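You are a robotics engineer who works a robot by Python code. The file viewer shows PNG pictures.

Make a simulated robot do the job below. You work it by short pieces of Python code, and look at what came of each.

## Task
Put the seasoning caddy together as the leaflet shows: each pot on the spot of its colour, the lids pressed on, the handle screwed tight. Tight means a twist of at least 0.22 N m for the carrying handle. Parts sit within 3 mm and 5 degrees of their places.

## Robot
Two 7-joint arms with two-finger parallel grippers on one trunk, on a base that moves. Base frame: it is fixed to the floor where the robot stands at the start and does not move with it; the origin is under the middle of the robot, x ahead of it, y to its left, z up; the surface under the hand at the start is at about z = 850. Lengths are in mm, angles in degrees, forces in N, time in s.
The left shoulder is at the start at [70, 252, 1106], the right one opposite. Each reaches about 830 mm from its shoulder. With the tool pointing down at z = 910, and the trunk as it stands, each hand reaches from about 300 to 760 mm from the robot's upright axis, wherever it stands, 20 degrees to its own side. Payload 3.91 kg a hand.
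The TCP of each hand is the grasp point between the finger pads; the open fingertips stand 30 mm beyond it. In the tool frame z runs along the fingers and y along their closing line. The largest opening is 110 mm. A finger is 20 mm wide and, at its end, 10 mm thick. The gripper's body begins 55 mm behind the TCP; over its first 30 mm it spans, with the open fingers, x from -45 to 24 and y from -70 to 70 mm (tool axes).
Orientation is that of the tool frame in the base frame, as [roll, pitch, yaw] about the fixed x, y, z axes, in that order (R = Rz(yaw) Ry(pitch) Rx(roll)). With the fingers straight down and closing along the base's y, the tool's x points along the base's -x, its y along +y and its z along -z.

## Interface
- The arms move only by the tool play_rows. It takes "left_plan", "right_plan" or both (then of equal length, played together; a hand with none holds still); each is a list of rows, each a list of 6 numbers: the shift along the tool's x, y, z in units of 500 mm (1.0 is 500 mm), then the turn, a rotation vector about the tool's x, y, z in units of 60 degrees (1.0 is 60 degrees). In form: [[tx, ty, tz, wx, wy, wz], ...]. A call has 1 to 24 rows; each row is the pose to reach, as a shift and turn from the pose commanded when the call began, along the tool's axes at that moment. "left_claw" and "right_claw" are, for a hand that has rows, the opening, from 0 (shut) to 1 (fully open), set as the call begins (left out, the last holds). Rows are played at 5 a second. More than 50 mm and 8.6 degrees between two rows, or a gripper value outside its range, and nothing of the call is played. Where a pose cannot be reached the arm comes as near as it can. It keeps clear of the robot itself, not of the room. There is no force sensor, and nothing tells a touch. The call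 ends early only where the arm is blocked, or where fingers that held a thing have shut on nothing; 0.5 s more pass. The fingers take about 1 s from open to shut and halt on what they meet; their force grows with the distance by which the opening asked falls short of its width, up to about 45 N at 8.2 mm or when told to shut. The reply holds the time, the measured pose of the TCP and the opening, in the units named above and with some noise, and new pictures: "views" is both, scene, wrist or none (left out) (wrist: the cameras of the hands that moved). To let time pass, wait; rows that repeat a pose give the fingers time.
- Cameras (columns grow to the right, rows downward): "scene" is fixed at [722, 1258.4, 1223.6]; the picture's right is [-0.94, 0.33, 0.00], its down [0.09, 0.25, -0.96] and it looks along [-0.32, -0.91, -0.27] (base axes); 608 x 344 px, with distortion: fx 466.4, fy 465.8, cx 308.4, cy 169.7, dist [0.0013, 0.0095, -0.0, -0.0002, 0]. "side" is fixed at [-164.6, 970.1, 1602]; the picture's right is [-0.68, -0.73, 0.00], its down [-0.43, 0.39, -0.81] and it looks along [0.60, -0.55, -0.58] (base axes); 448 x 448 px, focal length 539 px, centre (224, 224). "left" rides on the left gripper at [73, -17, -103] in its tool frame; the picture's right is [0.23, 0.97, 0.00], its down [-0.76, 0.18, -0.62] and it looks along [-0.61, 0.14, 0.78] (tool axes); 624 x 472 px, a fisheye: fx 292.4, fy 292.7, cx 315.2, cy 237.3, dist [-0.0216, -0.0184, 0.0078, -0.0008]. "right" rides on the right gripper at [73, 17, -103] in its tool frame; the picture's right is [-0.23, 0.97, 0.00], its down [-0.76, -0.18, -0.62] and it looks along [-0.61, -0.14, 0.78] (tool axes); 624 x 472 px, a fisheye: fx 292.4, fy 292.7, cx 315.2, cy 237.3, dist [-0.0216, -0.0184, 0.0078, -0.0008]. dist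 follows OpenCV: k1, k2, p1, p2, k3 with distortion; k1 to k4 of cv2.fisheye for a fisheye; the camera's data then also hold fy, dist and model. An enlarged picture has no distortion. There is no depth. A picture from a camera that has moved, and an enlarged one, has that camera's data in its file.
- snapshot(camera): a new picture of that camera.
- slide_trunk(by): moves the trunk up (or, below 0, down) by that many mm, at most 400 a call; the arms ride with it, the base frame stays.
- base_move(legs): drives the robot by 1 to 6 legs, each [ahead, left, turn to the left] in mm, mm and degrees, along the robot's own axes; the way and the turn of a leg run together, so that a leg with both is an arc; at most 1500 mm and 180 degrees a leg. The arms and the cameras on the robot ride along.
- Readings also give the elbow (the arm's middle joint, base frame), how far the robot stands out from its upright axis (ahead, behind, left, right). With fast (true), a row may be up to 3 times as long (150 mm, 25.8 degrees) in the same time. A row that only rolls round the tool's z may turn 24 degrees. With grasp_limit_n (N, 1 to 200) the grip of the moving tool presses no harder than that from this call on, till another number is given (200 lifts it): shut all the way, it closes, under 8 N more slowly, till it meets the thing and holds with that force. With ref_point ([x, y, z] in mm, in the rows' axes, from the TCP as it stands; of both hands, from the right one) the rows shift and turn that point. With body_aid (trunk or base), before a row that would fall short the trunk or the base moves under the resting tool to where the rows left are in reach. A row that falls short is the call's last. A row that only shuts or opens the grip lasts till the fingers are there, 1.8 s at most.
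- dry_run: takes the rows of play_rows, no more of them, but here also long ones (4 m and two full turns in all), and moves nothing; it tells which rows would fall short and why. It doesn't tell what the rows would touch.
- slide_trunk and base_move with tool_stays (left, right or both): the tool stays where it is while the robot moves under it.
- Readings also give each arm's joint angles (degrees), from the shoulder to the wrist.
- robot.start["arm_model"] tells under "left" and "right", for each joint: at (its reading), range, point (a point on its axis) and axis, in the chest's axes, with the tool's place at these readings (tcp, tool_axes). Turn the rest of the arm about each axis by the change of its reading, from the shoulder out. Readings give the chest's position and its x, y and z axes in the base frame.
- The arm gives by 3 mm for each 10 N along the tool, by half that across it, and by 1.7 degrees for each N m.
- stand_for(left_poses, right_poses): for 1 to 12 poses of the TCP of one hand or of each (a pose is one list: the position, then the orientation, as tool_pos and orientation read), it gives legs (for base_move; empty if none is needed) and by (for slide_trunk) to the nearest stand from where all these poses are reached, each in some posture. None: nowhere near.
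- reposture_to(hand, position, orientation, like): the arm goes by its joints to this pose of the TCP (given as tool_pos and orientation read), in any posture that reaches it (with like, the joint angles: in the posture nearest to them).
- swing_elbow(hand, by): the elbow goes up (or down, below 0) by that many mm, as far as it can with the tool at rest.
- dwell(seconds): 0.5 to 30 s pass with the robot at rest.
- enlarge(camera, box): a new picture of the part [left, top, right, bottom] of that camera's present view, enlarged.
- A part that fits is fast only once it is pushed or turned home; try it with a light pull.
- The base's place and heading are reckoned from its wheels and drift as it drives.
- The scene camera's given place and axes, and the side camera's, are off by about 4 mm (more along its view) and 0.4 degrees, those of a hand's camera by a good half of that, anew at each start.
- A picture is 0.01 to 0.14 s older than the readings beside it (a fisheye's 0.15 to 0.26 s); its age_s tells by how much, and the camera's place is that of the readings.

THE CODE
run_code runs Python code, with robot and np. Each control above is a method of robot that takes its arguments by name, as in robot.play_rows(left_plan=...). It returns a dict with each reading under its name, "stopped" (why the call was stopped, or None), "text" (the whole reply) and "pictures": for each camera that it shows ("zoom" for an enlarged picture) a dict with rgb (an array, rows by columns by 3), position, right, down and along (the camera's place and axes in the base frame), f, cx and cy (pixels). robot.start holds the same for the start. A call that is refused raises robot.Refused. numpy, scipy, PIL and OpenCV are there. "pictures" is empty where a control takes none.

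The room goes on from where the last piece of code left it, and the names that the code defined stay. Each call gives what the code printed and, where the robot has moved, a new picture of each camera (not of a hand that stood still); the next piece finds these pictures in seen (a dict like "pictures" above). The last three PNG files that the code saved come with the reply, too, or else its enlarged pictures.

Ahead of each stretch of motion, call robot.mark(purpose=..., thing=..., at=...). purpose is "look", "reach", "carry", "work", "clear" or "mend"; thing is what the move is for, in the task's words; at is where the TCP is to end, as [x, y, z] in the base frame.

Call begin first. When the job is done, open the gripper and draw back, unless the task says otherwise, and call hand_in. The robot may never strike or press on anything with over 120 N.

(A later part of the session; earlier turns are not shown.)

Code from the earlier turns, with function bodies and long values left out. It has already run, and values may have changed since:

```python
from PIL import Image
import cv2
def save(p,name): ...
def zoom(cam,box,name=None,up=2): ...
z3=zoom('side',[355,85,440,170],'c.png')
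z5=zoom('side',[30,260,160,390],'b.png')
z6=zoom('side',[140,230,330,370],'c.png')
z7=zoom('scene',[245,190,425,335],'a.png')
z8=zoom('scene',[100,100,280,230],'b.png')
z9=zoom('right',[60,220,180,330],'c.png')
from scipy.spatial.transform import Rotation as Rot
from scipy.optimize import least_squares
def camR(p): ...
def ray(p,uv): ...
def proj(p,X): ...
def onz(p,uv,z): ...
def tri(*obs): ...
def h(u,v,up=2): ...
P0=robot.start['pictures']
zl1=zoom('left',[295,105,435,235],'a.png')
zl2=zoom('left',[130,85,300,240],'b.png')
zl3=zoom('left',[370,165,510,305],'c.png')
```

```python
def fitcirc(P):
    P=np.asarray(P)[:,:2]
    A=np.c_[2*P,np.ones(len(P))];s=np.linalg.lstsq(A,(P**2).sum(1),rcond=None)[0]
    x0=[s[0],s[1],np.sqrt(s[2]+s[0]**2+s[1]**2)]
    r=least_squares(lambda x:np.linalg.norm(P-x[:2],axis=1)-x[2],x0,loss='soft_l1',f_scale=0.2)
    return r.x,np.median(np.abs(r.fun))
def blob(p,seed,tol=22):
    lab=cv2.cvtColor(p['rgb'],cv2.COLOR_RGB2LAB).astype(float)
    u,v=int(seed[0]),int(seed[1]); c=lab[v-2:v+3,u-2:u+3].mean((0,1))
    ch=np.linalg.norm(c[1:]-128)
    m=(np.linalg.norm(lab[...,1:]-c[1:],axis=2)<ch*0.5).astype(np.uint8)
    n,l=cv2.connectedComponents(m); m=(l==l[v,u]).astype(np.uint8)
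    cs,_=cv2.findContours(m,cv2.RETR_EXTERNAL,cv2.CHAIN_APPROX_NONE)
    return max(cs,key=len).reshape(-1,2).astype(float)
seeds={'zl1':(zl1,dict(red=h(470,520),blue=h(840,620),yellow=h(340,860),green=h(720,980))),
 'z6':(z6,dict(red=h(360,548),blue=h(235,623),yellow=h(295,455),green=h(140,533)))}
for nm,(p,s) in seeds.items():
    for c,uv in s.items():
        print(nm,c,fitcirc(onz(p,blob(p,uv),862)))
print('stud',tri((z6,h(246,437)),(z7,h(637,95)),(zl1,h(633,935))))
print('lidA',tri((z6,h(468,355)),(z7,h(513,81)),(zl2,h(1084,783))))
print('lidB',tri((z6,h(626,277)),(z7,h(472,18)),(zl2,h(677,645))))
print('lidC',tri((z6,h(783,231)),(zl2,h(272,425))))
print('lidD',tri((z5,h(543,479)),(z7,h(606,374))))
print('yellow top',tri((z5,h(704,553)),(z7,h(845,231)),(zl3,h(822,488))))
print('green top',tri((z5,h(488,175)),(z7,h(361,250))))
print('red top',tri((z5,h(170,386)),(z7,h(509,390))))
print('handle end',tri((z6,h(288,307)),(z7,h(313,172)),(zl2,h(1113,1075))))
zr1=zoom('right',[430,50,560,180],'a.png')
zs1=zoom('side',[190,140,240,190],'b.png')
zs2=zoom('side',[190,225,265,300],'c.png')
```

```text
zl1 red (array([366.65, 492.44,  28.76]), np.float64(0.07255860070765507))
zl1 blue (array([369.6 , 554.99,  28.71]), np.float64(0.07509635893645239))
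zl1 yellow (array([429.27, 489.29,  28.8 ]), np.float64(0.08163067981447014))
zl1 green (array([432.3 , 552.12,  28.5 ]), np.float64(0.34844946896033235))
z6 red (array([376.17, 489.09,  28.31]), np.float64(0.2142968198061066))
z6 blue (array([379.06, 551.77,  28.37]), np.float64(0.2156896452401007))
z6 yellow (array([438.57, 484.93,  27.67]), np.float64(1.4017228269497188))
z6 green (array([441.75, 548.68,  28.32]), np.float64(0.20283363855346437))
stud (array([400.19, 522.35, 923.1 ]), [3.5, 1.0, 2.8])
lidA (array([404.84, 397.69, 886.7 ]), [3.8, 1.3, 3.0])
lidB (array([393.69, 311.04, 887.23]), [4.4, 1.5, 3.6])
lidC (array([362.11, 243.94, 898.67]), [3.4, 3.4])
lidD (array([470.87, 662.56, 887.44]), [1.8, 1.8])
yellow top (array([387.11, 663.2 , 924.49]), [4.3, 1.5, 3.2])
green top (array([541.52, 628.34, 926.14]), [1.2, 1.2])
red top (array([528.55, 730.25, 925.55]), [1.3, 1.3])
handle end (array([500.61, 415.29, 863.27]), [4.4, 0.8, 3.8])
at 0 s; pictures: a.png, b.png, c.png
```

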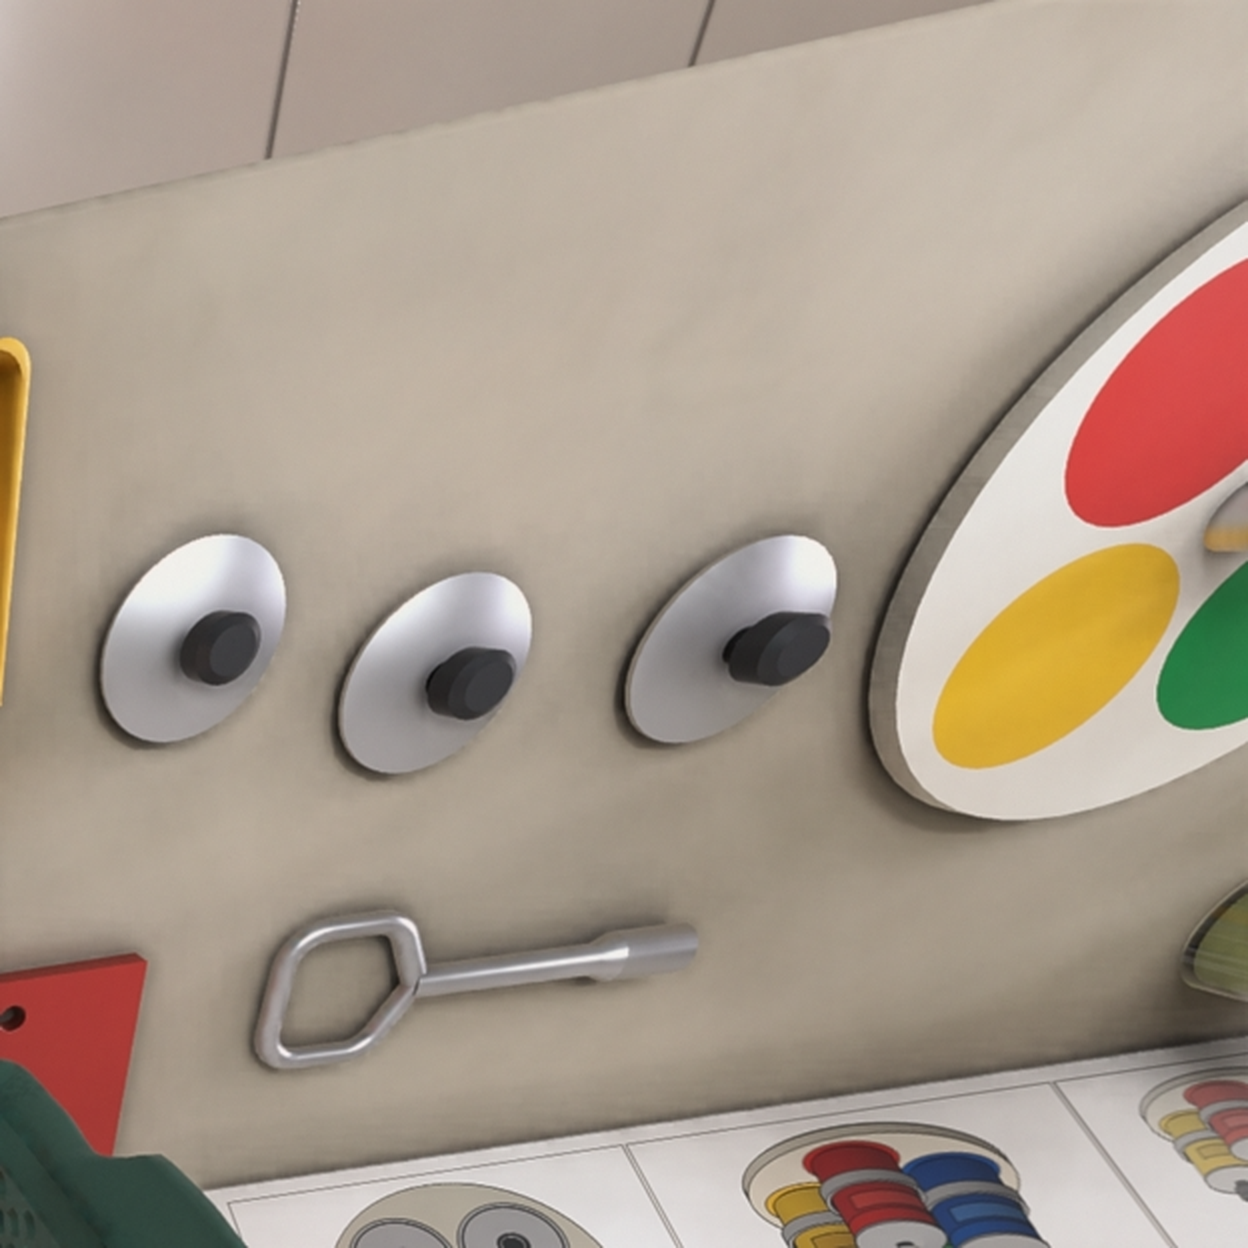

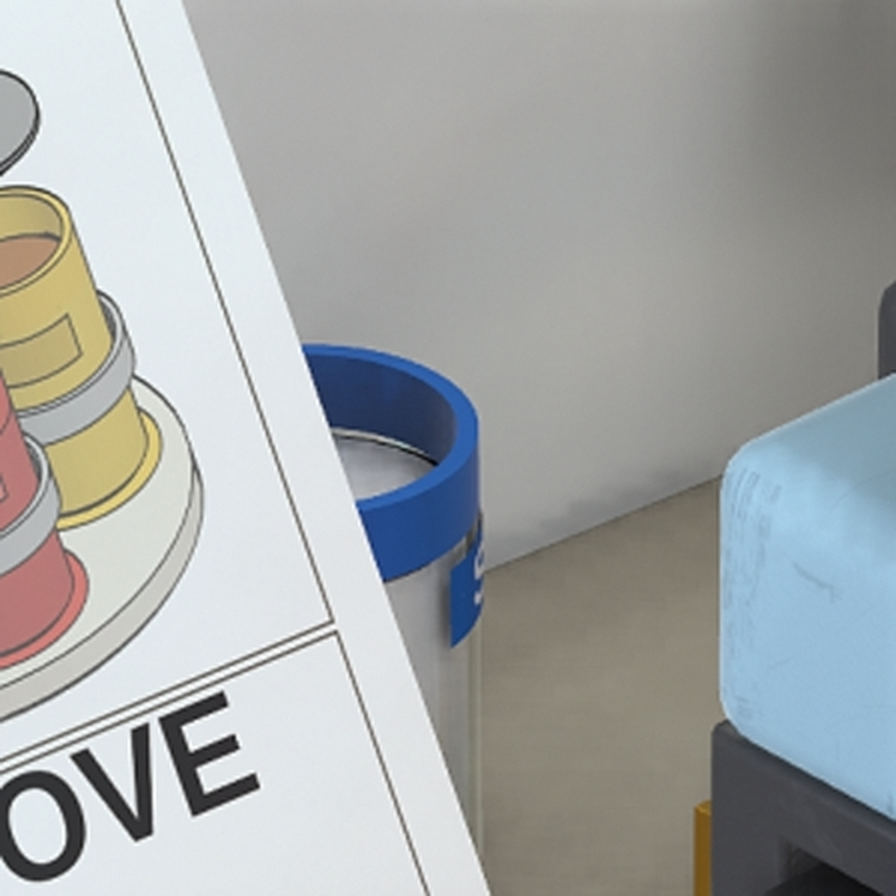

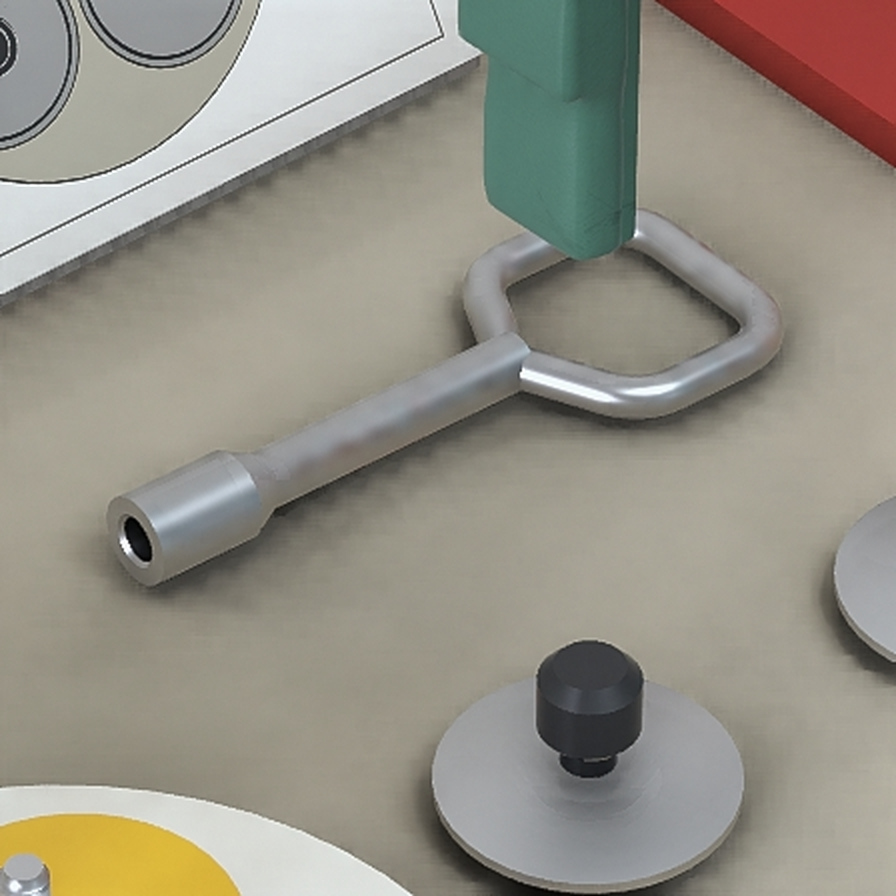

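```python
za=zoom('scene',[100,55,220,145],'a.png')
zb=zoom('side',[170,30,400,260],'b.png')
zc=zoom('right',[330,150,500,320],'c.png')
zd=zoom('scene',[90,170,290,344])
```

```text
at 0 s; pictures: a.png, b.png, c.png
```

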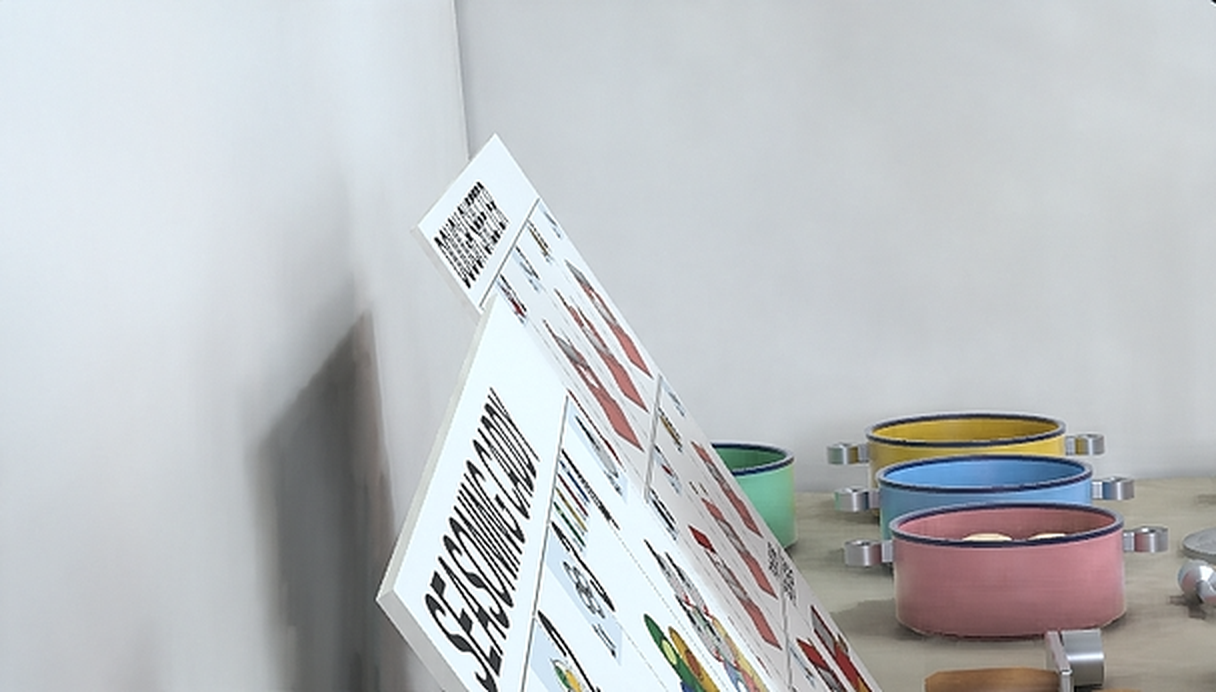

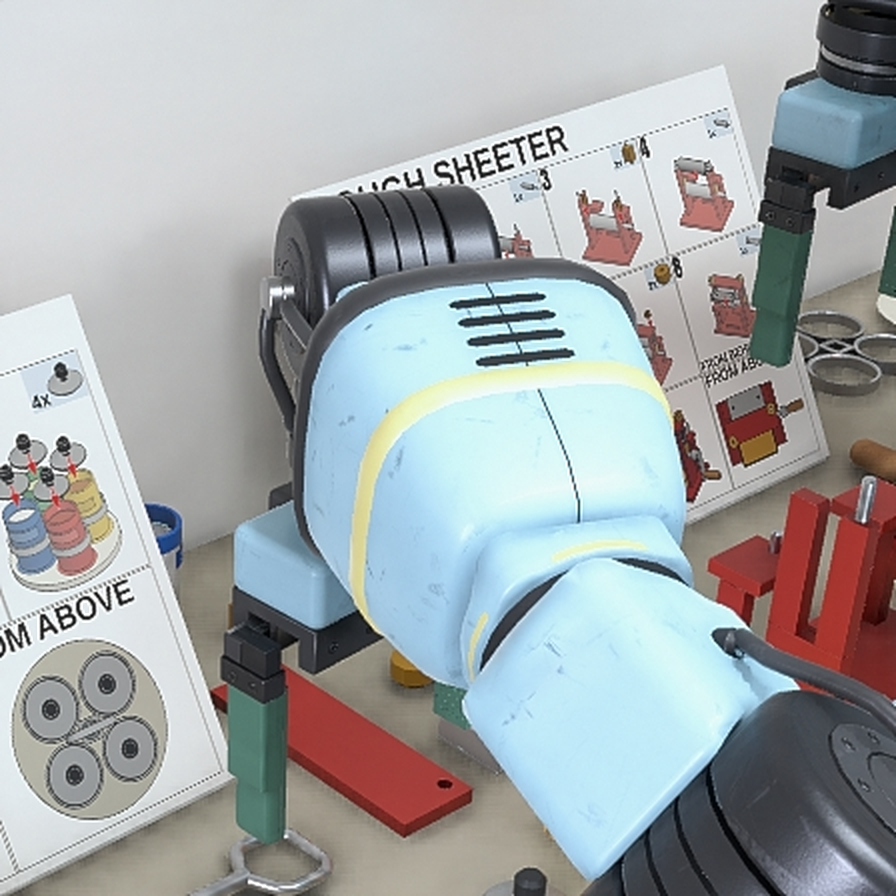

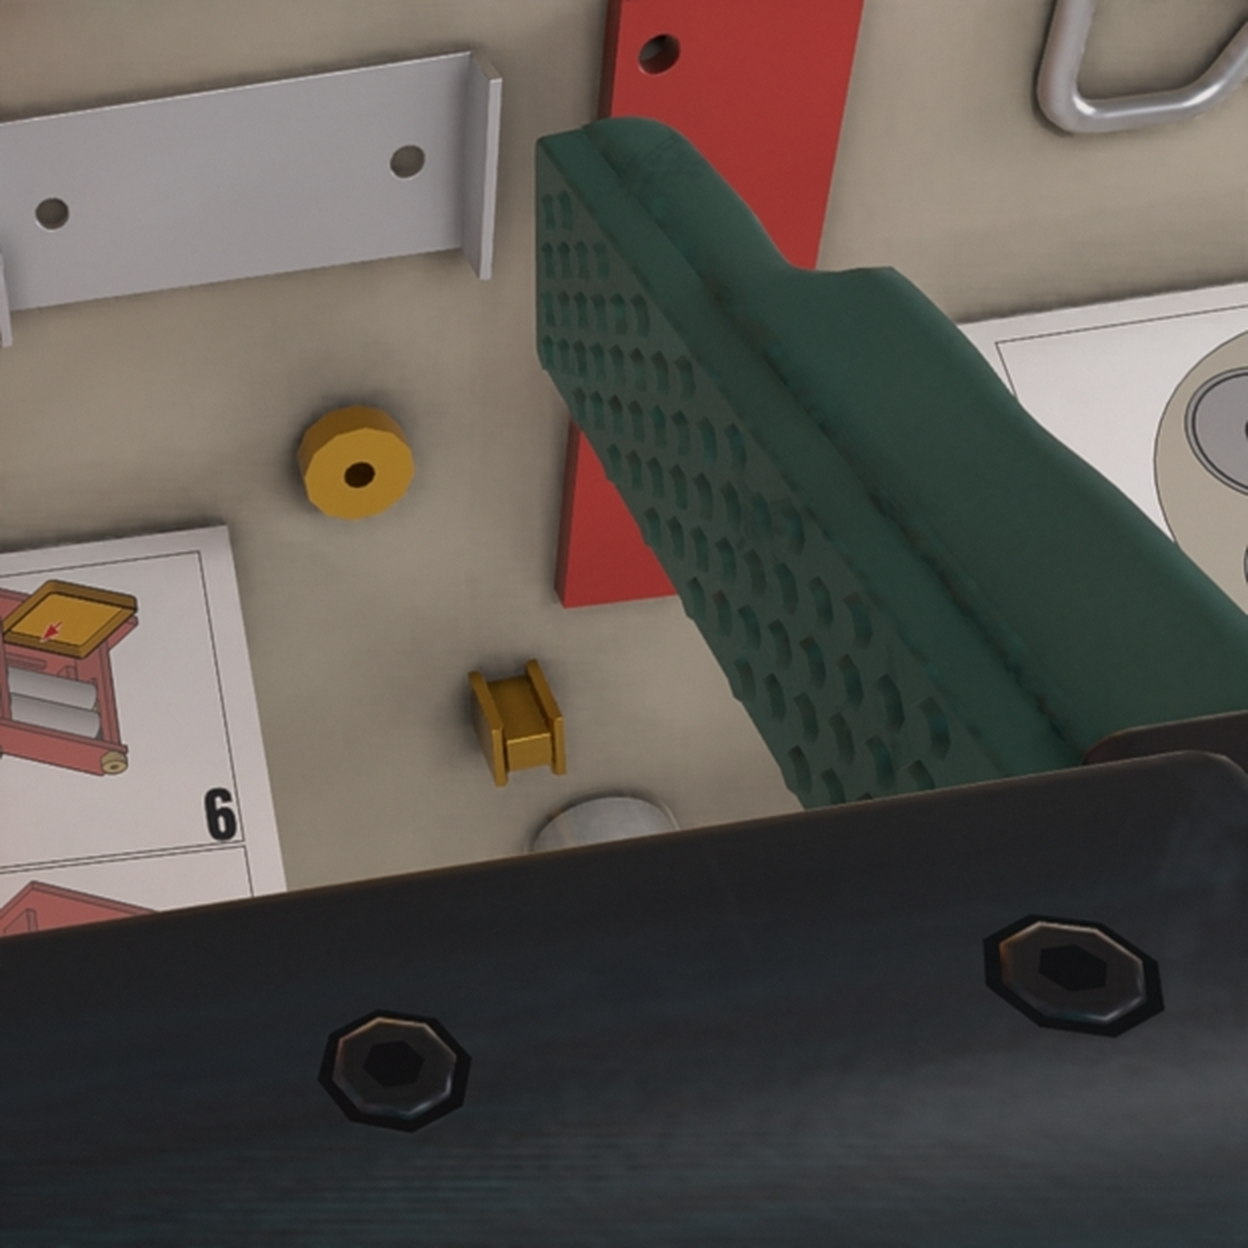

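```python
def corr(p,d):
    q=dict(p); R=camR(p); R=Rot.from_matrix(R).as_matrix()
    R2=R@Rot.from_rotvec(np.radians(d[3:6])).as_matrix()
    q['position']=np.array(p['position'])+R@d[:3]; q['right'],q['down'],q['along']=R2.T
    return q
def cen(p,uv,z=862):
    c,_=fitcirc(onz(p,blob(p,uv),z)); return tuple(proj(p,[c[0],c[1],z])[0])
OBS={
'stud':[('side',z6,h(246,437)),('scene',z7,h(637,95)),('left',zl1,h(633,935))],
'lidA':[('side',zs2,h(589,664)),('scene',z7,h(513,81)),('left',zl2,h(1084,783)),('right',zr1,h(794,651))],
'lidB':[('side',z6,h(626,279)),('scene',z7,h(472,18)),('left',zl2,h(677,645)),('right',zr1,h(485,686))],
'lidC':[('side',z6,h(783,233)),('left',zl2,h(272,425)),('right',zr1,h(233,652))],
'lidD':[('side',z5,h(543,479)),('scene',z7,h(606,374))],
'ytop':[('side',z5,h(704,553)),('scene',z7,h(845,231)),('left',zl3,h(821,490))],
'gtop':[('side',z5,h(488,175)),('scene',z7,h(361,249))],
'rtop':[('side',z5,h(170,386)),('scene',z7,h(509,389))],
'btop':[('side',zs1,h(345,428)),('scene',z8,h(332,402))],
'hole':[('side',z6,h(680,124)),('scene',z8,h(973,481)),('left',zl2,h(181,815)),('right',zc,h(659,53))],
'sred':[('side',z6,cen(z6,h(360,548))),('left',zl1,cen(zl1,h(470,520)))],
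'sblue':[('side',z6,cen(z6,h(235,623))),('left',zl1,cen(zl1,h(840,620)))],
'sgreen':[('side',z6,cen(z6,h(140,533))),('left',zl1,cen(zl1,h(720,980))),('scene',z7,cen(z7,h(585,275)))],
'syellow':[('left',zl1,cen(zl1,h(340,860))),('scene',z7,cen(z7,h(533,210))),('right',zr1,cen(zr1,h(1050,660)))],
'nut':[('scene',z8,h(737,436)),('right',zc,h(359,474))],
'nut2':[('scene',z8,h(799,242)),('right',z9,h(1046,159))],
'frame':[('side',z3,h(314,356)),('right',z9,h(888,630))],
'bigknob':[('side',z3,h(628,181)),('right',z9,h(528,688))],
'ear':[('side',z3,h(782,303)),('right',z9,h(456,528)),('scene',za,h(864,544))],
'gear':[('side',z3,h(868,72)),('right',z9,h(233,725))],
'bolt':[('side',z3,h(692,452)),('right',z9,h(917,30))],
'plc':[('side',z6,h(712,130)),('scene',z8,h(1001,472)),('left',zl2,h(128,753))],
'L1tr':[('side',zb,h(71,295)),('scene',za,h(495,296))],
'L1tl':[('side',P0['side'],(5,164)),('scene',za,h(392,594))],
'L2tl':[('side',zb,h(291,199)),('scene',za,h(418,228))],
'L2tr':[('side',zb,h(723,65)),('scene',za,h(496,134))],
}
cams=['side','scene','left','right']
sig={'side':[3,3,5,.3,.3,.3],'scene':[3,3,5,.3,.3,.3],'left':[1.7,1.7,2.5,.2,.2,.2],'right':[1.7,1.7,2.5,.2,.2,.2]}
def BA(OBS):
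    names=list(OBS); X0=[tri(*[(p,uv) for c,p,uv in OBS[n]])[0] for n in names]
    def res(x,show=False):
        D={c:x[6*i:6*i+6] for i,c in enumerate(cams)}; X=x[24:].reshape(-1,3); out=[]
        for n,Xi in zip(names,X):
            e=[]
            for c,p,uv in OBS[n]:
                q=corr(p,D[c]); v=ray(q,uv)[0]; w=Xi-q['position']; d=w-v*(w@v); out+=list(d/0.5); e.append(round(float(np.linalg.norm(d)),1))
            if show: print(n,Xi,e)
        for c in cams: out+=list(D[c]/sig[c])
        return np.array(out)
    r=least_squares(res,np.r_[np.zeros(24),np.ravel(X0)],loss='huber',f_scale=2)
    res(r.x,True)
    return {c:r.x[6*i:6*i+6] for i,c in enumerate(cams)},dict(zip(names,r.x[24:].reshape(-1,3)))
CAL,PT=BA(OBS); print(CAL)
C=lambda c,p: corr(p,CAL[c])
print('wall',onz(C('side',zs1),h(600,526),850),onz(C('side',z3),h(330,190),850),onz(C('right',z9),h(500,800),850))
print('L2 bl',onz(C('right',zc),h(226,527),853),'br',onz(C('side',z3),h(293,655),853))
print('L1 br',onz(C('left',zl2),h(565,1161),853),'bl',onz(C('scene',z7),h(260,550),853))
print('edge',onz(C('left',zl2),h(1100,40),850),onz(C('left',zl3),h(1000,590),850))
```

```text
stud [399.2  521.54 922.58] [0.3, 0.2, 0.2]
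lidA [403.69 396.34 884.88] [0.2, 0.5, 1.0, 0.9]
lidB [392.57 309.8  885.34] [0.5, 0.4, 0.2, 0.3]
lidC [366.31 235.1  885.51] [0.2, 0.5, 0.4]
lidD [468.87 659.97 885.07] [0.2, 0.2]
ytop [386.37 662.37 924.26] [0.7, 0.7, 0.2]
gtop [539.84 625.42 923.83] [0.5, 0.5]
rtop [526.85 727.7  923.44] [0.3, 0.3]
btop [748.53 168.06 922.63] [0.5, 0.5]
hole [472.77 184.19 863.26] [0.6, 0.4, 0.3, 0.3]
sred [366.99 492.28 866.09] [0.0, 0.0]
sblue [370.12 554.34 865.92] [0.1, 0.1]
sgreen [432.19 551.35 866.05] [0.2, 0.1, 0.1]
syellow [429.06 489.5  866.61] [0.5, 0.3, 0.6]
nut [570.24 105.72 872.02] [0.4, 0.4]
nut2 [ 469.6  -302.63  872.83] [0.2, 0.2]
frame [ 658.47 -509.1   866.66] [0.1, 0.1]
bigknob [ 626.8  -623.33  900.2 ] [0.0, 0.0]
ear [ 547.82 -578.47  898.2 ] [0.6, 0.2, 0.5]
gear [ 614.82 -744.85  905.98] [0.0, 0.0]
bolt [ 363.08 -151.42 1053.06] [0.0, 0.0]
plc [457.95 176.47 863.78] [0.1, 0.3, 0.2]
L1tr [ 717.48  254.81 1116.47] [0.3, 0.3]
L1tl [ 739.14  672.56 1116.8 ] [0.9, 0.9]
L2tl [ 737.28   57.3  1117.13] [0.4, 0.4]
L2tr [ 708.28 -360.21 1118.66] [0.0, 0.0]
{'side': array([ 2.11,  2.18, -1.72, -0.06,  0.12,  0.13]), 'scene': array([-1.19, -0.1 ,  1.33,  0.01,  0.05, -0.17]), 'left': array([-0.21,  0.75,  0.49, -0.14,  0.06,  0.07]), 'right': array([ 0.37, -0.11, -0.68,  0.14, -0.05, -0.13])}
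wall [795.31  74.57 850.  ] [ 747.22 -658.58  850.  ] [ 739.94 -795.76  850.  ]
L2 bl [593.91  69.19 853.  ] br [ 564.29 -359.86  853.  ]
L1 br [572.73 262.58 853.  ] bl [587.02 673.55 853.  ]
edge [272.26 378.43 850.  ] [438.02 782.87 850.  ]
at 0 s; pictures: none, as the robot has not moved
```

```python
s3=C('side',z3)
for nm,uv in dict(a=(295,301),b=(459,365),c=(333,421)).items(): 
    X=onz(s3,h(*uv),866.6); d=X-PT['frame']; print(nm,X,np.hypot(*d[:2]),np.degrees(np.arctan2(d[1],d[0])))
r9=C('right',z9)
X=onz(r9,h(773,587),866.6); d=X-PT['frame']; print(X,np.hypot(*d[:2]),np.degrees(np.arctan2(d[1],d[0])))
R0=np.diag([-1.,1,-1])
def Rz(a): return Rot.from_euler('z',a,degrees=True).as_matrix()
def Ry(a): return Rot.from_euler('y',a,degrees=True).as_matrix()
def Rx(a): return Rot.from_euler('x',a,degrees=True).as_matrix()
def RT(psi,tilt=0): return Rz(psi)@Ry(-tilt)@R0   # tilt>0: fingers point away along heading psi
def rpy(R): return Rot.from_matrix(R).as_euler('xyz',degrees=True)
def Rof(o): return Rot.from_euler('xyz',o,degrees=True).as_matrix()
def pose(p,R): return [float(a) for a in p]+[float(a) for a in rpy(R)]
print(RT(0,30)[:,2])
for psi in (-45,0,45):
    print(psi,robot.stand_for(right_poses=[pose([658,-509,885],RT(psi)),pose([658,-509,980],RT(psi))])['text'])
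print(robot.stand_for(right_poses=[pose([748,168,930],RT(0,30)),pose([399,522,930],RT(42)),pose([399,522,1080],RT(42))],left_poses=[pose([527,728,930],RT(42)),pose([399,522,930],RT(42))])['text'])
print(robot.stand_for(left_poses=[pose([738,168,930],RT(0,30))])['text'])
```

```text
a [ 685.41 -539.76  866.6 ] 40.81857888804868 -48.69378370052295
b [ 624.47 -535.87  866.6 ] 43.27343263728 -141.782201412568
c [ 628.39 -473.66  866.6 ] 46.47595043329956 130.32833552163163
[ 625.6  -536.34  866.6 ] 42.69391077899851 -140.34507490170822
[ 0.5   0.   -0.87]
-45 legs: [[150.0, 0.0, 0.0]]
by: 0.0
0 legs: [[150.0, 0.0, 0.0]]
by: 0.0
45 legs: [[150.0, 0.0, 0.0]]
by: 0.0
legs: [[75.0, 300.0, 0.0], [0.0, 0.0, 15.0]]
by: 0.0
legs: [[75.0, 0.0, 0.0]]
by: 0.0
at 0 s; pictures: scene, side
```

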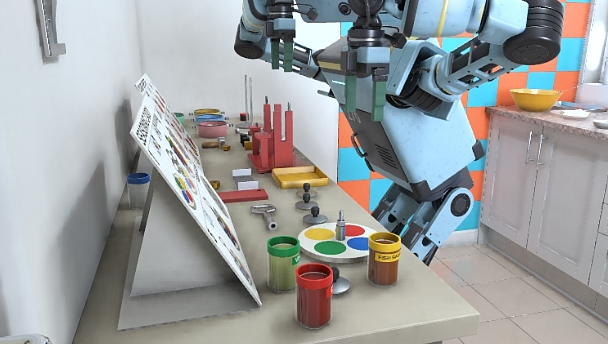

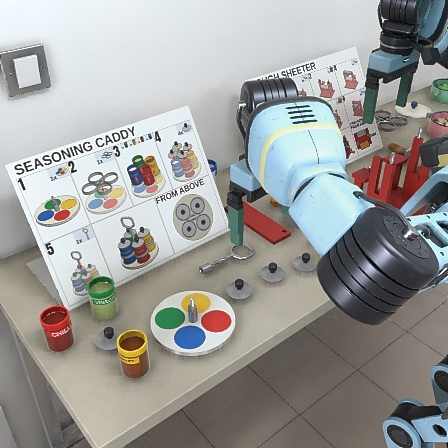

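```python
AM=robot.start['arm_model']
r=robot.snapshot(camera='scene'); print(r.keys(), r['text'])
ST=dict(robot.start)
def chest(st=None):
    st=st or ST
    return np.array(st['chest position'],float),np.array(st['chest axes'],float).T
def fk(hand,q,ch=None):
    m=AM[hand]; R=np.eye(3); t=np.zeros(3); pts=[]
    for i in range(7):
        a=np.array(m['axis'][i]);p=np.array(m['point'][i])
        pts.append(R@p+t)
        Ri=cv2.Rodrigues(a/np.linalg.norm(a)*np.radians(q[i]-m['at'][i]))[0]
        t=t+R@(p-Ri@p); R=R@Ri
    cp,cR=ch or chest()
    return cp+cR@(R@m['tcp']+t), cR@R@np.array(m['tool_axes']).T, np.array(pts)@cR.T+cp
for hd in('left','right'):
    p,R,pts=fk(hd,ST[hd+'_joint angles']); print(p,rpy(R)); print(pts)
def ik(hand,p,R,q0,ch=None,w=0.01):
    lim=np.array(AM[hand]['range']); q0=np.clip(np.array(q0,float),lim[:,0]+.1,lim[:,1]-.1)
    def f(q):
        a,b,_=fk(hand,q,ch); return np.r_[a-p,np.degrees(Rot.from_matrix(R.T@b).as_rotvec())*3,(q-q0)*w]
    r=least_squares(f,q0,bounds=(lim[:,0],lim[:,1]),max_nfev=60)
    return r.x,np.linalg.norm(r.fun[:6])
cp0,cR0=chest()
def chat(x,y,a=0): return (np.array([x,y,0])+Rz(a)@cp0, Rz(a)@cR0)
for b in [(0,0),(0,-150),(0,-250),(50,-150),(80,-100)]:
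    q,e=ik('right',np.array([658,-509,885]),RT(39),[90,20,-30,50,30,-90,0],chat(*b)); print(b,q,round(e,1),fk('right',q,chat(*b))[2][3])
zz=zoom('scene',[300,0,608,344],'a.png')
```

```text
dict_keys(['stopped', 'text', 'taken', 'pictures']) taken
[ 317.24  433.03 1106.  ] [179.96   0.04 180.  ]
[[  69.44  181.5  1106.7 ]
 [  69.44  251.5  1106.7 ]
 [  52.77  343.4  1141.98]
 [  41.44  558.29 1236.21]
 [ 136.91  534.1  1265.82]
 [ 317.08  432.91 1295.99]
 [ 317.19  432.94 1241.  ]]
[ 364.23   24.31 1169.21] [ 179.97    0.04 -179.95]
[[  69.44 -182.5  1106.7 ]
 [  69.44 -252.5  1106.7 ]
 [ 164.54 -259.65 1136.09]
 [ 384.41 -249.64 1218.33]
 [ 397.11 -161.88 1270.22]
 [ 364.07   24.24 1359.25]
 [ 364.15   24.26 1304.26]]
(0, 0) [110.23  26.84 -30.18  13.28  33.98 -92.88 -58.69] 0.1 [ 373.5  -389.31 1084.28]
(0, -150) [  94.42   25.27  -32.08   53.36   41.88 -108.22  -31.1 ] 0.0 [ 359.31 -530.16 1000.14]
(0, -250) [  93.65   17.15  -34.28   57.8    40.87 -110.42  -20.44] 0.0 [ 371.31 -584.47  989.1 ]
(50, -150) [  85.54   32.18  -30.01   73.17   47.5  -114.27  -23.02] 0.0 [ 374.67 -567.05  967.21]
(80, -100) [  83.14   42.51  -32.45   78.76   56.07 -111.92  -22.96] 0.0 [ 371.21 -565.5   975.85]
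at 0 s; pictures: a.png
```

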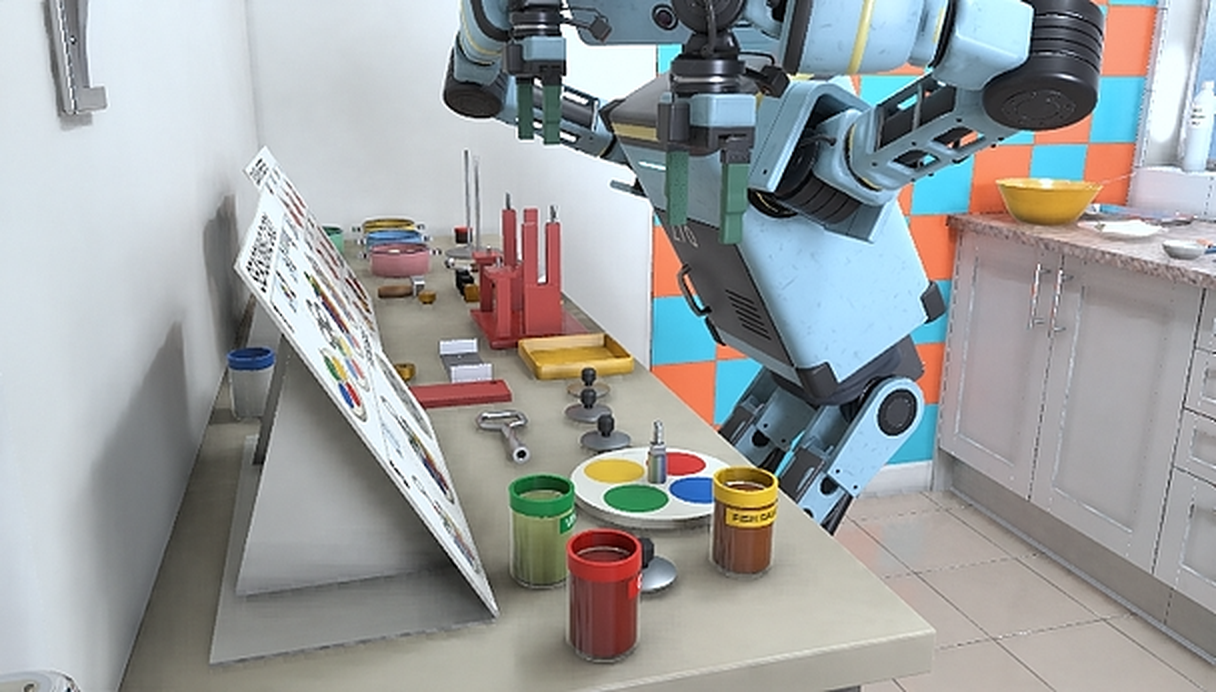

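```python
from scipy.spatial.transform import Slerp
from scipy.ndimage import gaussian_filter1d
A=lambda *a: np.array(a if len(a)>1 else a[0],float)
CMD={hd:(A(ST[hd+'_tool_pos']),R0.copy()) for hd in('left','right')}
def meas(hd,st=None):
    st=st or ST; return A(st[hd+'_tool_pos']),Rof(st[hd+'_orientation'])
def ang(Ra,Rb): return np.degrees(Rot.from_matrix(Ra.T@Rb).magnitude())
def plan(start,wps,v=42,w=7.5,blend=0.6,n=None,ease=True):
    """waypoints (p,R[,v]); returns list of poses, corners rounded, eased"""
    P=[A(start[0])];Rs=[start[1]];T=[0]
    for wp in wps:
        vv=wp[2] if len(wp)>2 else v
        T.append(T[-1]+max(np.linalg.norm(A(wp[0])-P[-1])/vv,ang(Rs[-1],wp[1])/w,1e-3));P.append(A(wp[0]));Rs.append(wp[1])
    T=A(T);dt=0.02;pad=2*blend if ease else 0
    ts=np.arange(-4*blend-1,T[-1]+4*blend+1,dt);tc=np.clip(ts,0,T[-1])
    X=np.stack([np.interp(tc,T,A(P)[:,i]) for i in range(3)],1)
    Q=Slerp(T,Rot.from_matrix(Rs))(tc).as_quat()
    for i in range(1,len(Q)):
        if Q[i]@Q[i-1]<0:Q[i]*=-1
    if blend>0: X=gaussian_filter1d(X,blend/dt,axis=0);Q=gaussian_filter1d(Q,blend/dt,axis=0)
    t0,t1=-pad*0.4,T[-1]+pad*0.5
    n=n or max(1,int(np.ceil(t1-t0)))
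    out=[]
    for t in np.linspace(t0,t1,n+1)[1:]:
        i=int(round((t-ts[0])/dt));out.append((X[i],Rot.from_quat(Q[i]).as_matrix()))
    out[-1]=(P[-1],Rs[-1]);return out
def rows(start,poses):
    p0,R0_=start
    return [[float(a) for a in np.r_[R0_.T@(p-p0)/500,np.degrees(Rot.from_matrix(R0_.T@R).as_rotvec())/60]] for p,R in poses]
def dry(hd,wps,**k):
    ps=plan(CMD[hd],wps,**k)
    if len(ps)>24: ps=plan(CMD[hd],wps,n=24)
    r=robot.dry_run(**{hd+'_plan':rows(CMD[hd],ps)}); print(len(ps),r['text']); return r
def upd(r):
    for k,v in r.items():
        if k not in('pictures',): ST[k]=v
def rep(hd):
    p,R=meas(hd);cp,cR=CMD[hd]
    print(hd,'pos',p,'err',p-cp,'rot err',np.degrees(Rot.from_matrix(R@cR.T).as_rotvec()),'w',ST[hd+'_width'],'q',A(ST[hd+'_joint angles']).round(0),'elbow',A(ST[hd+'_elbow']).round(0))
def play(left=None,right=None,lw=None,rw=None,quiet=False,**kw):
    L={'left':left,'right':right};W={'left':lw,'right':rw}
    N=max(len(x) for x in L.values() if x); nc=int(np.ceil(N/24)); cuts=np.linspace(0,N,nc+1).round().astype(int)
    for a,b in zip(cuts[:-1],cuts[1:]):
        args=dict(kw)
        for hd,ps in L.items():
            if ps:
                args[hd+'_plan']=rows(CMD[hd],ps[a:b])
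                if W[hd] is not None: args[hd+'_claw']=float(np.clip(W[hd]/110,0,1))
        r=robot.play_rows(**args);upd(r)
        for hd,ps in L.items():
            if ps: CMD[hd]=ps[b-1]
        if r['stopped']:
            print('STOPPED',r['stopped']);print(r['text']);break
    if not quiet:
        for hd,ps in L.items():
            if ps: rep(hd)
    return r
def go(hd,wps,width=None,v=42,w=7.5,blend=0.6,n=None,**kw):
    ps=plan(CMD[hd],wps,v=v,w=w,blend=blend,n=n)
    return play(**{hd:ps,hd[0]+'w':width},**kw)
dry('right',[([500,-400,1150],RT(25)),([640,-509,1000],RT(39)),([658,-509,960],RT(39)),([658,-509,885],RT(39))])
s8=C('scene',z8)
print('tiffin base',onz(s8,h(920,135),860), 'pink',onz(s8,h(726,122),912))
```

```text
21 every row is in reach
tiffin base [ 297.51 -728.02  860.  ] pink [ 479.95 -540.26  912.  ]
at 0 s; pictures: scene, side
```

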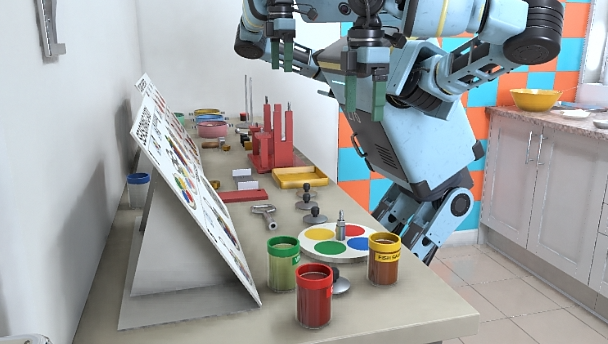

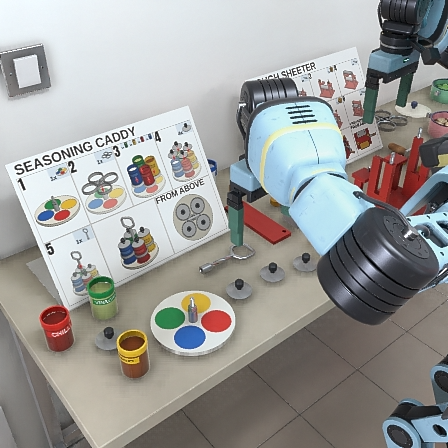

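```python
robot.mark(purpose="reach",thing="ring frame",at=[658,-509,886])
r=go('right',[([500,-400,1150],RT(25)),([635,-505,1010],RT(39)),([655,-508,950],RT(39))],width=68,v=45)
print(r['text'])
f1=zoom('right',[190,60,450,320],'a.png')
f1s=zoom('side',[355,70,440,155],'b.png')
```

```text
right pos [ 655.4 -508.2  947.7] err [ 0.4 -0.2 -2.3] rot err [-0.09 -0.2   0.1 ] w 68.5 q [123.  34. -92.  22.  91. -92. -51.] elbow [ 362. -414. 1123.]
clock: 4.2
left_tool_pos: [317.6, 433.9, 1105.4]
left_orientation: [179.9, 0.0, -179.8]
left_width: 110.1
left_joint angles: [54.6, 113.0, -2.1, 122.6, 121.1, -98.2, 29.3]
left_elbow: [41.9, 558.2, 1236.9]
right_tool_pos: [655.4, -508.2, 947.7]
right_orientation: [-179.8, 0.1, -140.9]
right_width: 68.5
right_joint angles: [122.8, 34.3, -91.9, 22.5, 91.0, -92.5, -51.0]
right_elbow: [361.7, -413.7, 1123.2]
right joints allow a turn about the tool's z of: [230.0, -120.0]
trunk travel left (down, up): [-370.0, 144.0]
robot x, y, heading: [-0.7, 2.1, -0.2]
stands out: [709.0, 301.0, 637.0, 566.0]
chest position: [51.8, -0.5, 1116.8]
chest axes: [[0.8721, 0.0, -0.4893], [0.0, 1.0, 0.0], [0.4893, 0.0, 0.8721]]
at 4 s; pictures: scene, right, side, a.png, b.png
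```

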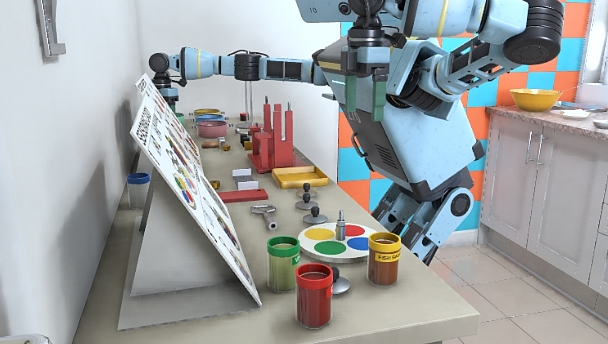

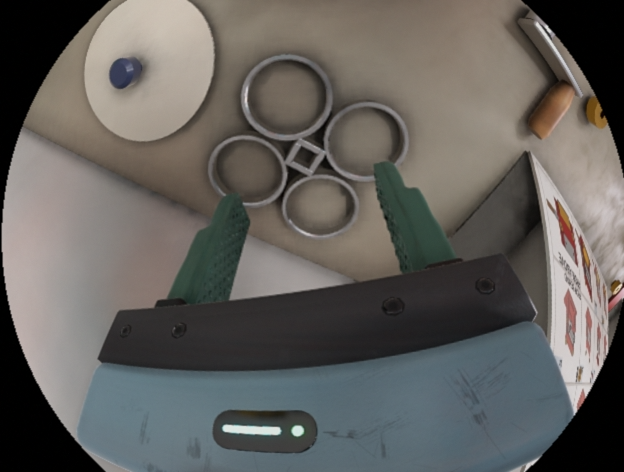

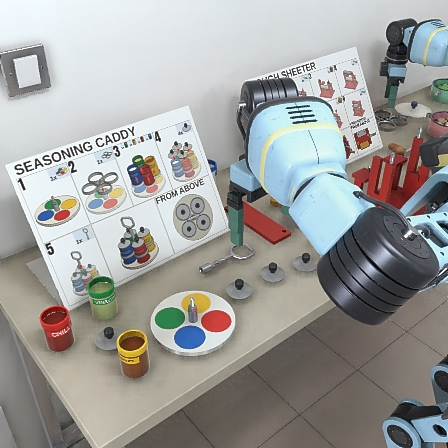

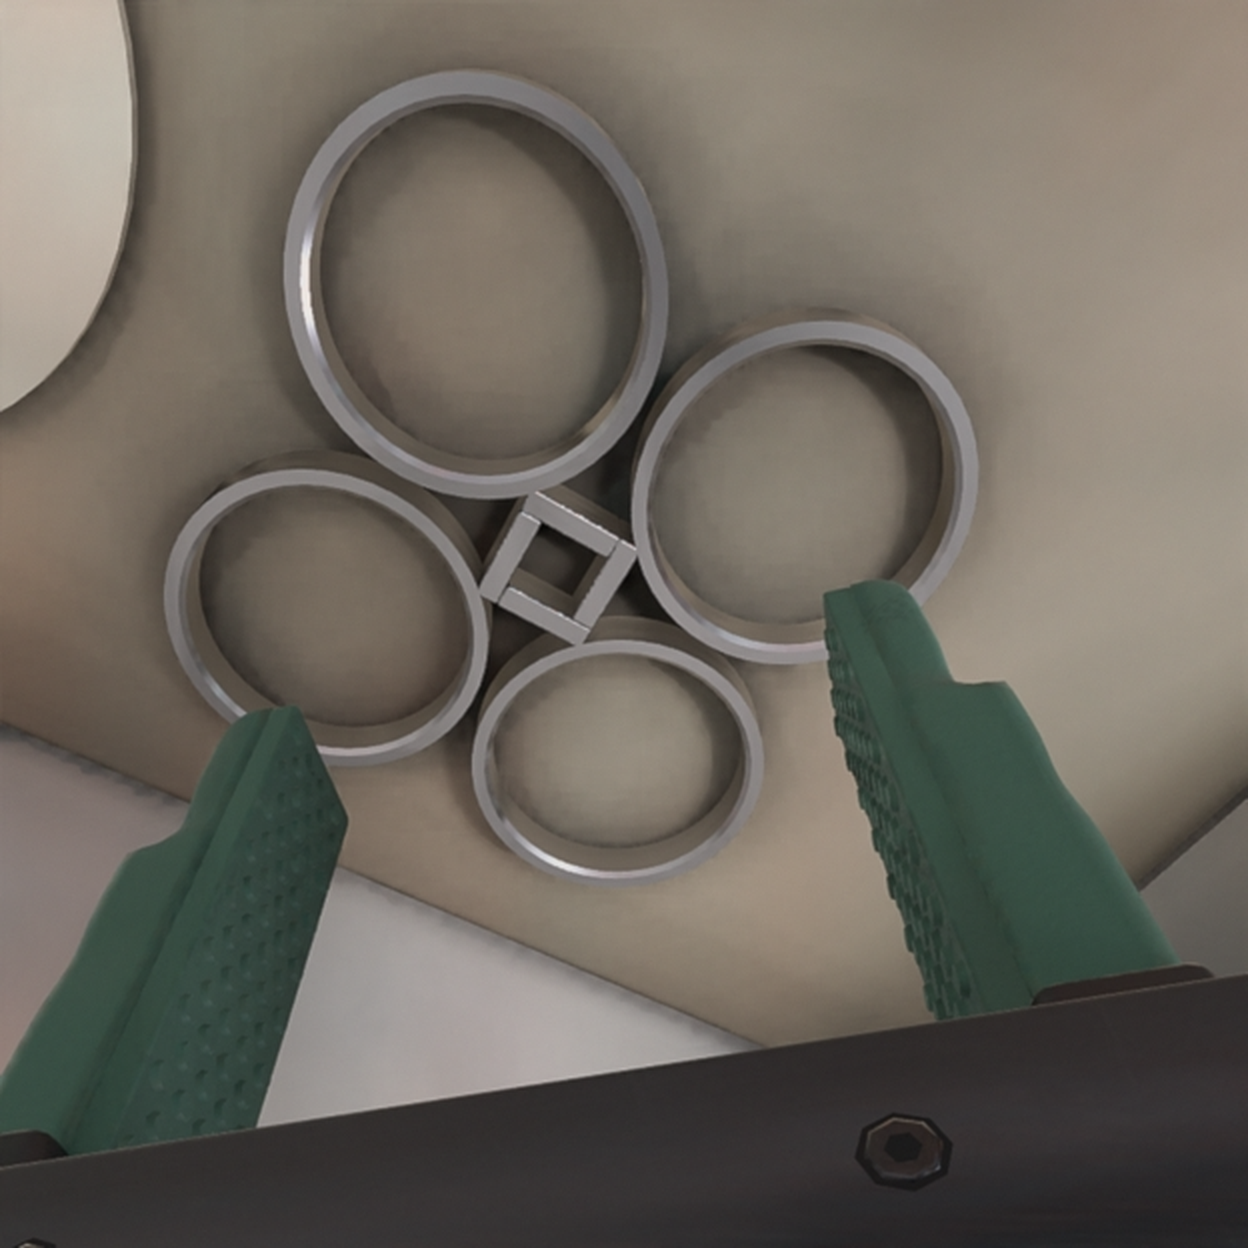

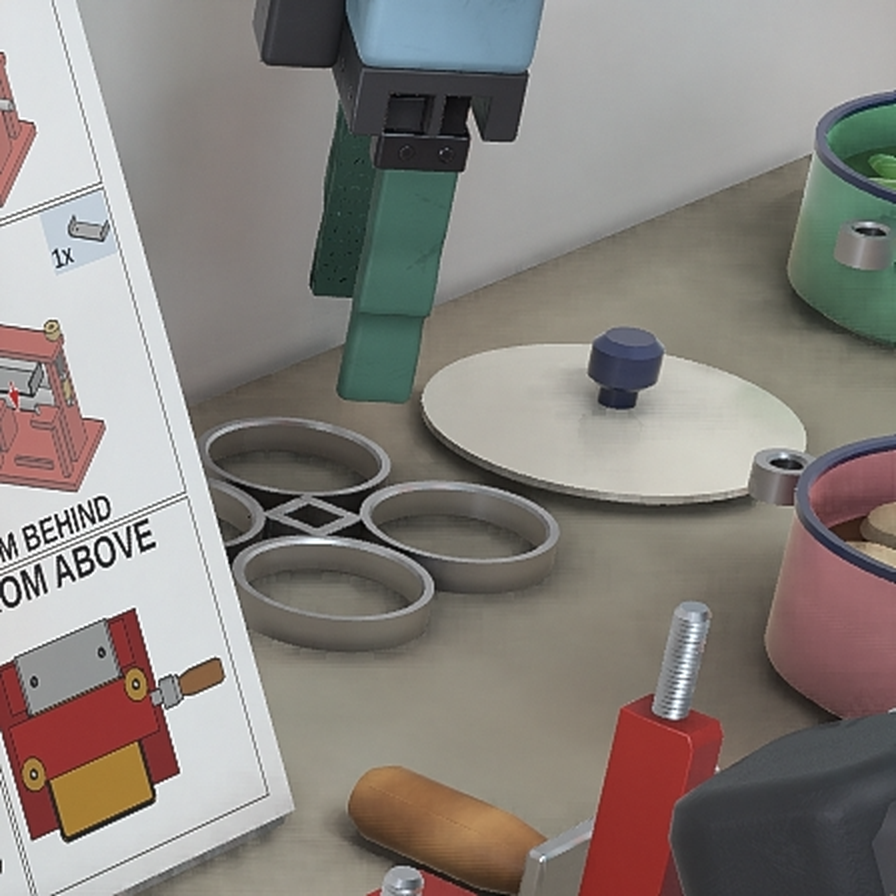

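```python
from scipy.ndimage import map_coordinates, gaussian_filter
def circ(c,r,n=72,a0=0,a1=360,R=None):
    a=np.radians(np.linspace(a0,a1,n,endpoint=(a1-a0)<360)); d=np.c_[r*np.cos(a),r*np.sin(a),0*a]
    return A(c)+(d if R is None else d@R.T)
def overlay(p,curves,name,up=2,crop=None,dots=False):
    im=cv2.resize(p['rgb'],None,fx=up,fy=up,interpolation=cv2.INTER_CUBIC)
    cols=[(255,0,255),(0,255,255),(255,255,0),(0,255,0),(255,128,0),(255,0,0)]
    for i,cv in enumerate(curves):
        uv=(proj(p,cv)+0.5)*up-0.5
        if dots or len(uv)==1:
            for u in uv: cv2.circle(im,tuple((u*8).round().astype(int)),10,cols[i%6],-1,cv2.LINE_AA,3)
        else: cv2.polylines(im,[(uv*8).round().astype(np.int32)],False,cols[i%6],1,cv2.LINE_AA,3)
    if crop: im=im[crop[1]:crop[3],crop[0]:crop[2]]
    Image.fromarray(im).save(name)
def edges(p,cv,rng,pol=0):
    uv=proj(p,cv);t=np.gradient(uv,axis=0);t/=np.linalg.norm(t,axis=1,keepdims=True)+1e-9;nr=np.c_[t[:,1],-t[:,0]]
    if ((uv-uv.mean(0))*nr).sum()<0: nr=-nr
    s=np.arange(-rng,rng+.01,.25);S=uv[:,None]+s[None,:,None]*nr[:,None]
    im=gaussian_filter(p['rgb'].astype(float),(0.6,0.6,0))
    V=np.stack([map_coordinates(im[...,k],[S[...,1],S[...,0]],order=1,mode='nearest') for k in range(3)],-1)
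    G=gaussian_filter1d(V,2,axis=1,order=1)*4
    g=np.linalg.norm(G,axis=2) if pol==0 else pol*G.sum(2)/1.7
    j=g.argmax(1);m=g.max(1);ok=(j>0)&(j<len(s)-1)&(m>5)
    return uv+s[j][:,None]*nr,nr,ok
def efit(views,x0,rngs=(6,4,2.5,1.5),pol=0,prior=None):
    """views: list of (picture, model(x)->list of curves)"""
    x=A(x0)
    for rng in rngs:
        E=[[edges(p,cv,rng,pol) for cv in m(x)] for p,m in views]
        def f(x):
            o=[]
            for (p,m),Ev in zip(views,E):
                for cv,(e,nr,ok) in zip(m(x),Ev): o.append((((proj(p,cv)-e)*nr).sum(1))[ok])
            if prior: o.append(prior(x))
            return np.concatenate(o)
        r=least_squares(f,x,loss='cauchy',f_scale=max(0.4,rng/5));x=r.x
    return x,round(float(np.median(np.abs(r.fun))),2),len(r.fun)
def u2(a): return A(np.cos(np.radians(a)),np.sin(np.radians(a)),0)
def framem(x): return [circ(A(x[0],x[1],x[2])+x[4]*u2(x[3]+90*k),x[5]) for k in range(4)]
def fingers(hd,st=None):
    p,R=meas(hd,st);w=(st or ST)[hd+'_width']/2
    return [p+A([[10,s*w,-20],[10,s*w,30],[-10,s*w,30],[-10,s*w,-20]])@R.T for s in(1,-1)]
c1=C('right',f1)
print(tri((c1,h(558,569)),(s3,h(314,356)),(r9,h(888,630))))
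X=onz(c1,h(558,569),866)
x,e,n=efit([(c1,framem)],[X[0],X[1],866,39,44,29.5],pol=-1,prior=lambda x:A([(x[2]-866)*10]));print(x,e,n)
FR=x
print([onz(c1,h(*uv),866)-x[:3] for uv in[(543,521),(611,557),(574,621),(505,585)]])
overlay(c1,framem(x)+fingers('right'),'a.png')
l1=C('left',zl1)
for c,uv in seeds['zl1'][1].items(): print(c,fitcirc(onz(l1,blob(l1,uv),866)))
```

```text
(array([ 660.62, -512.26,  864.8 ]), [0.5, 0.5, 0.4])
[ 661.24 -512.35  866.     41.01   43.53   29.13] 0.23 255
[array([-7.27, -5.9 , -0.  ]), array([-6.7 ,  7.39, -0.  ]), array([ 7.05,  6.75, -0.  ]), array([ 6.23, -7.2 , -0.  ])]
red (array([367.03, 492.29,  28.48]), np.float64(0.07002505433868933))
blue (array([370.01, 554.25,  28.45]), np.float64(0.06982866308510083))
yellow (array([429.07, 489.18,  28.54]), np.float64(0.08024396539109802))
green (array([432.17, 551.45,  28.25]), np.float64(0.3363032805019479))
at 4 s; pictures: a.png
```

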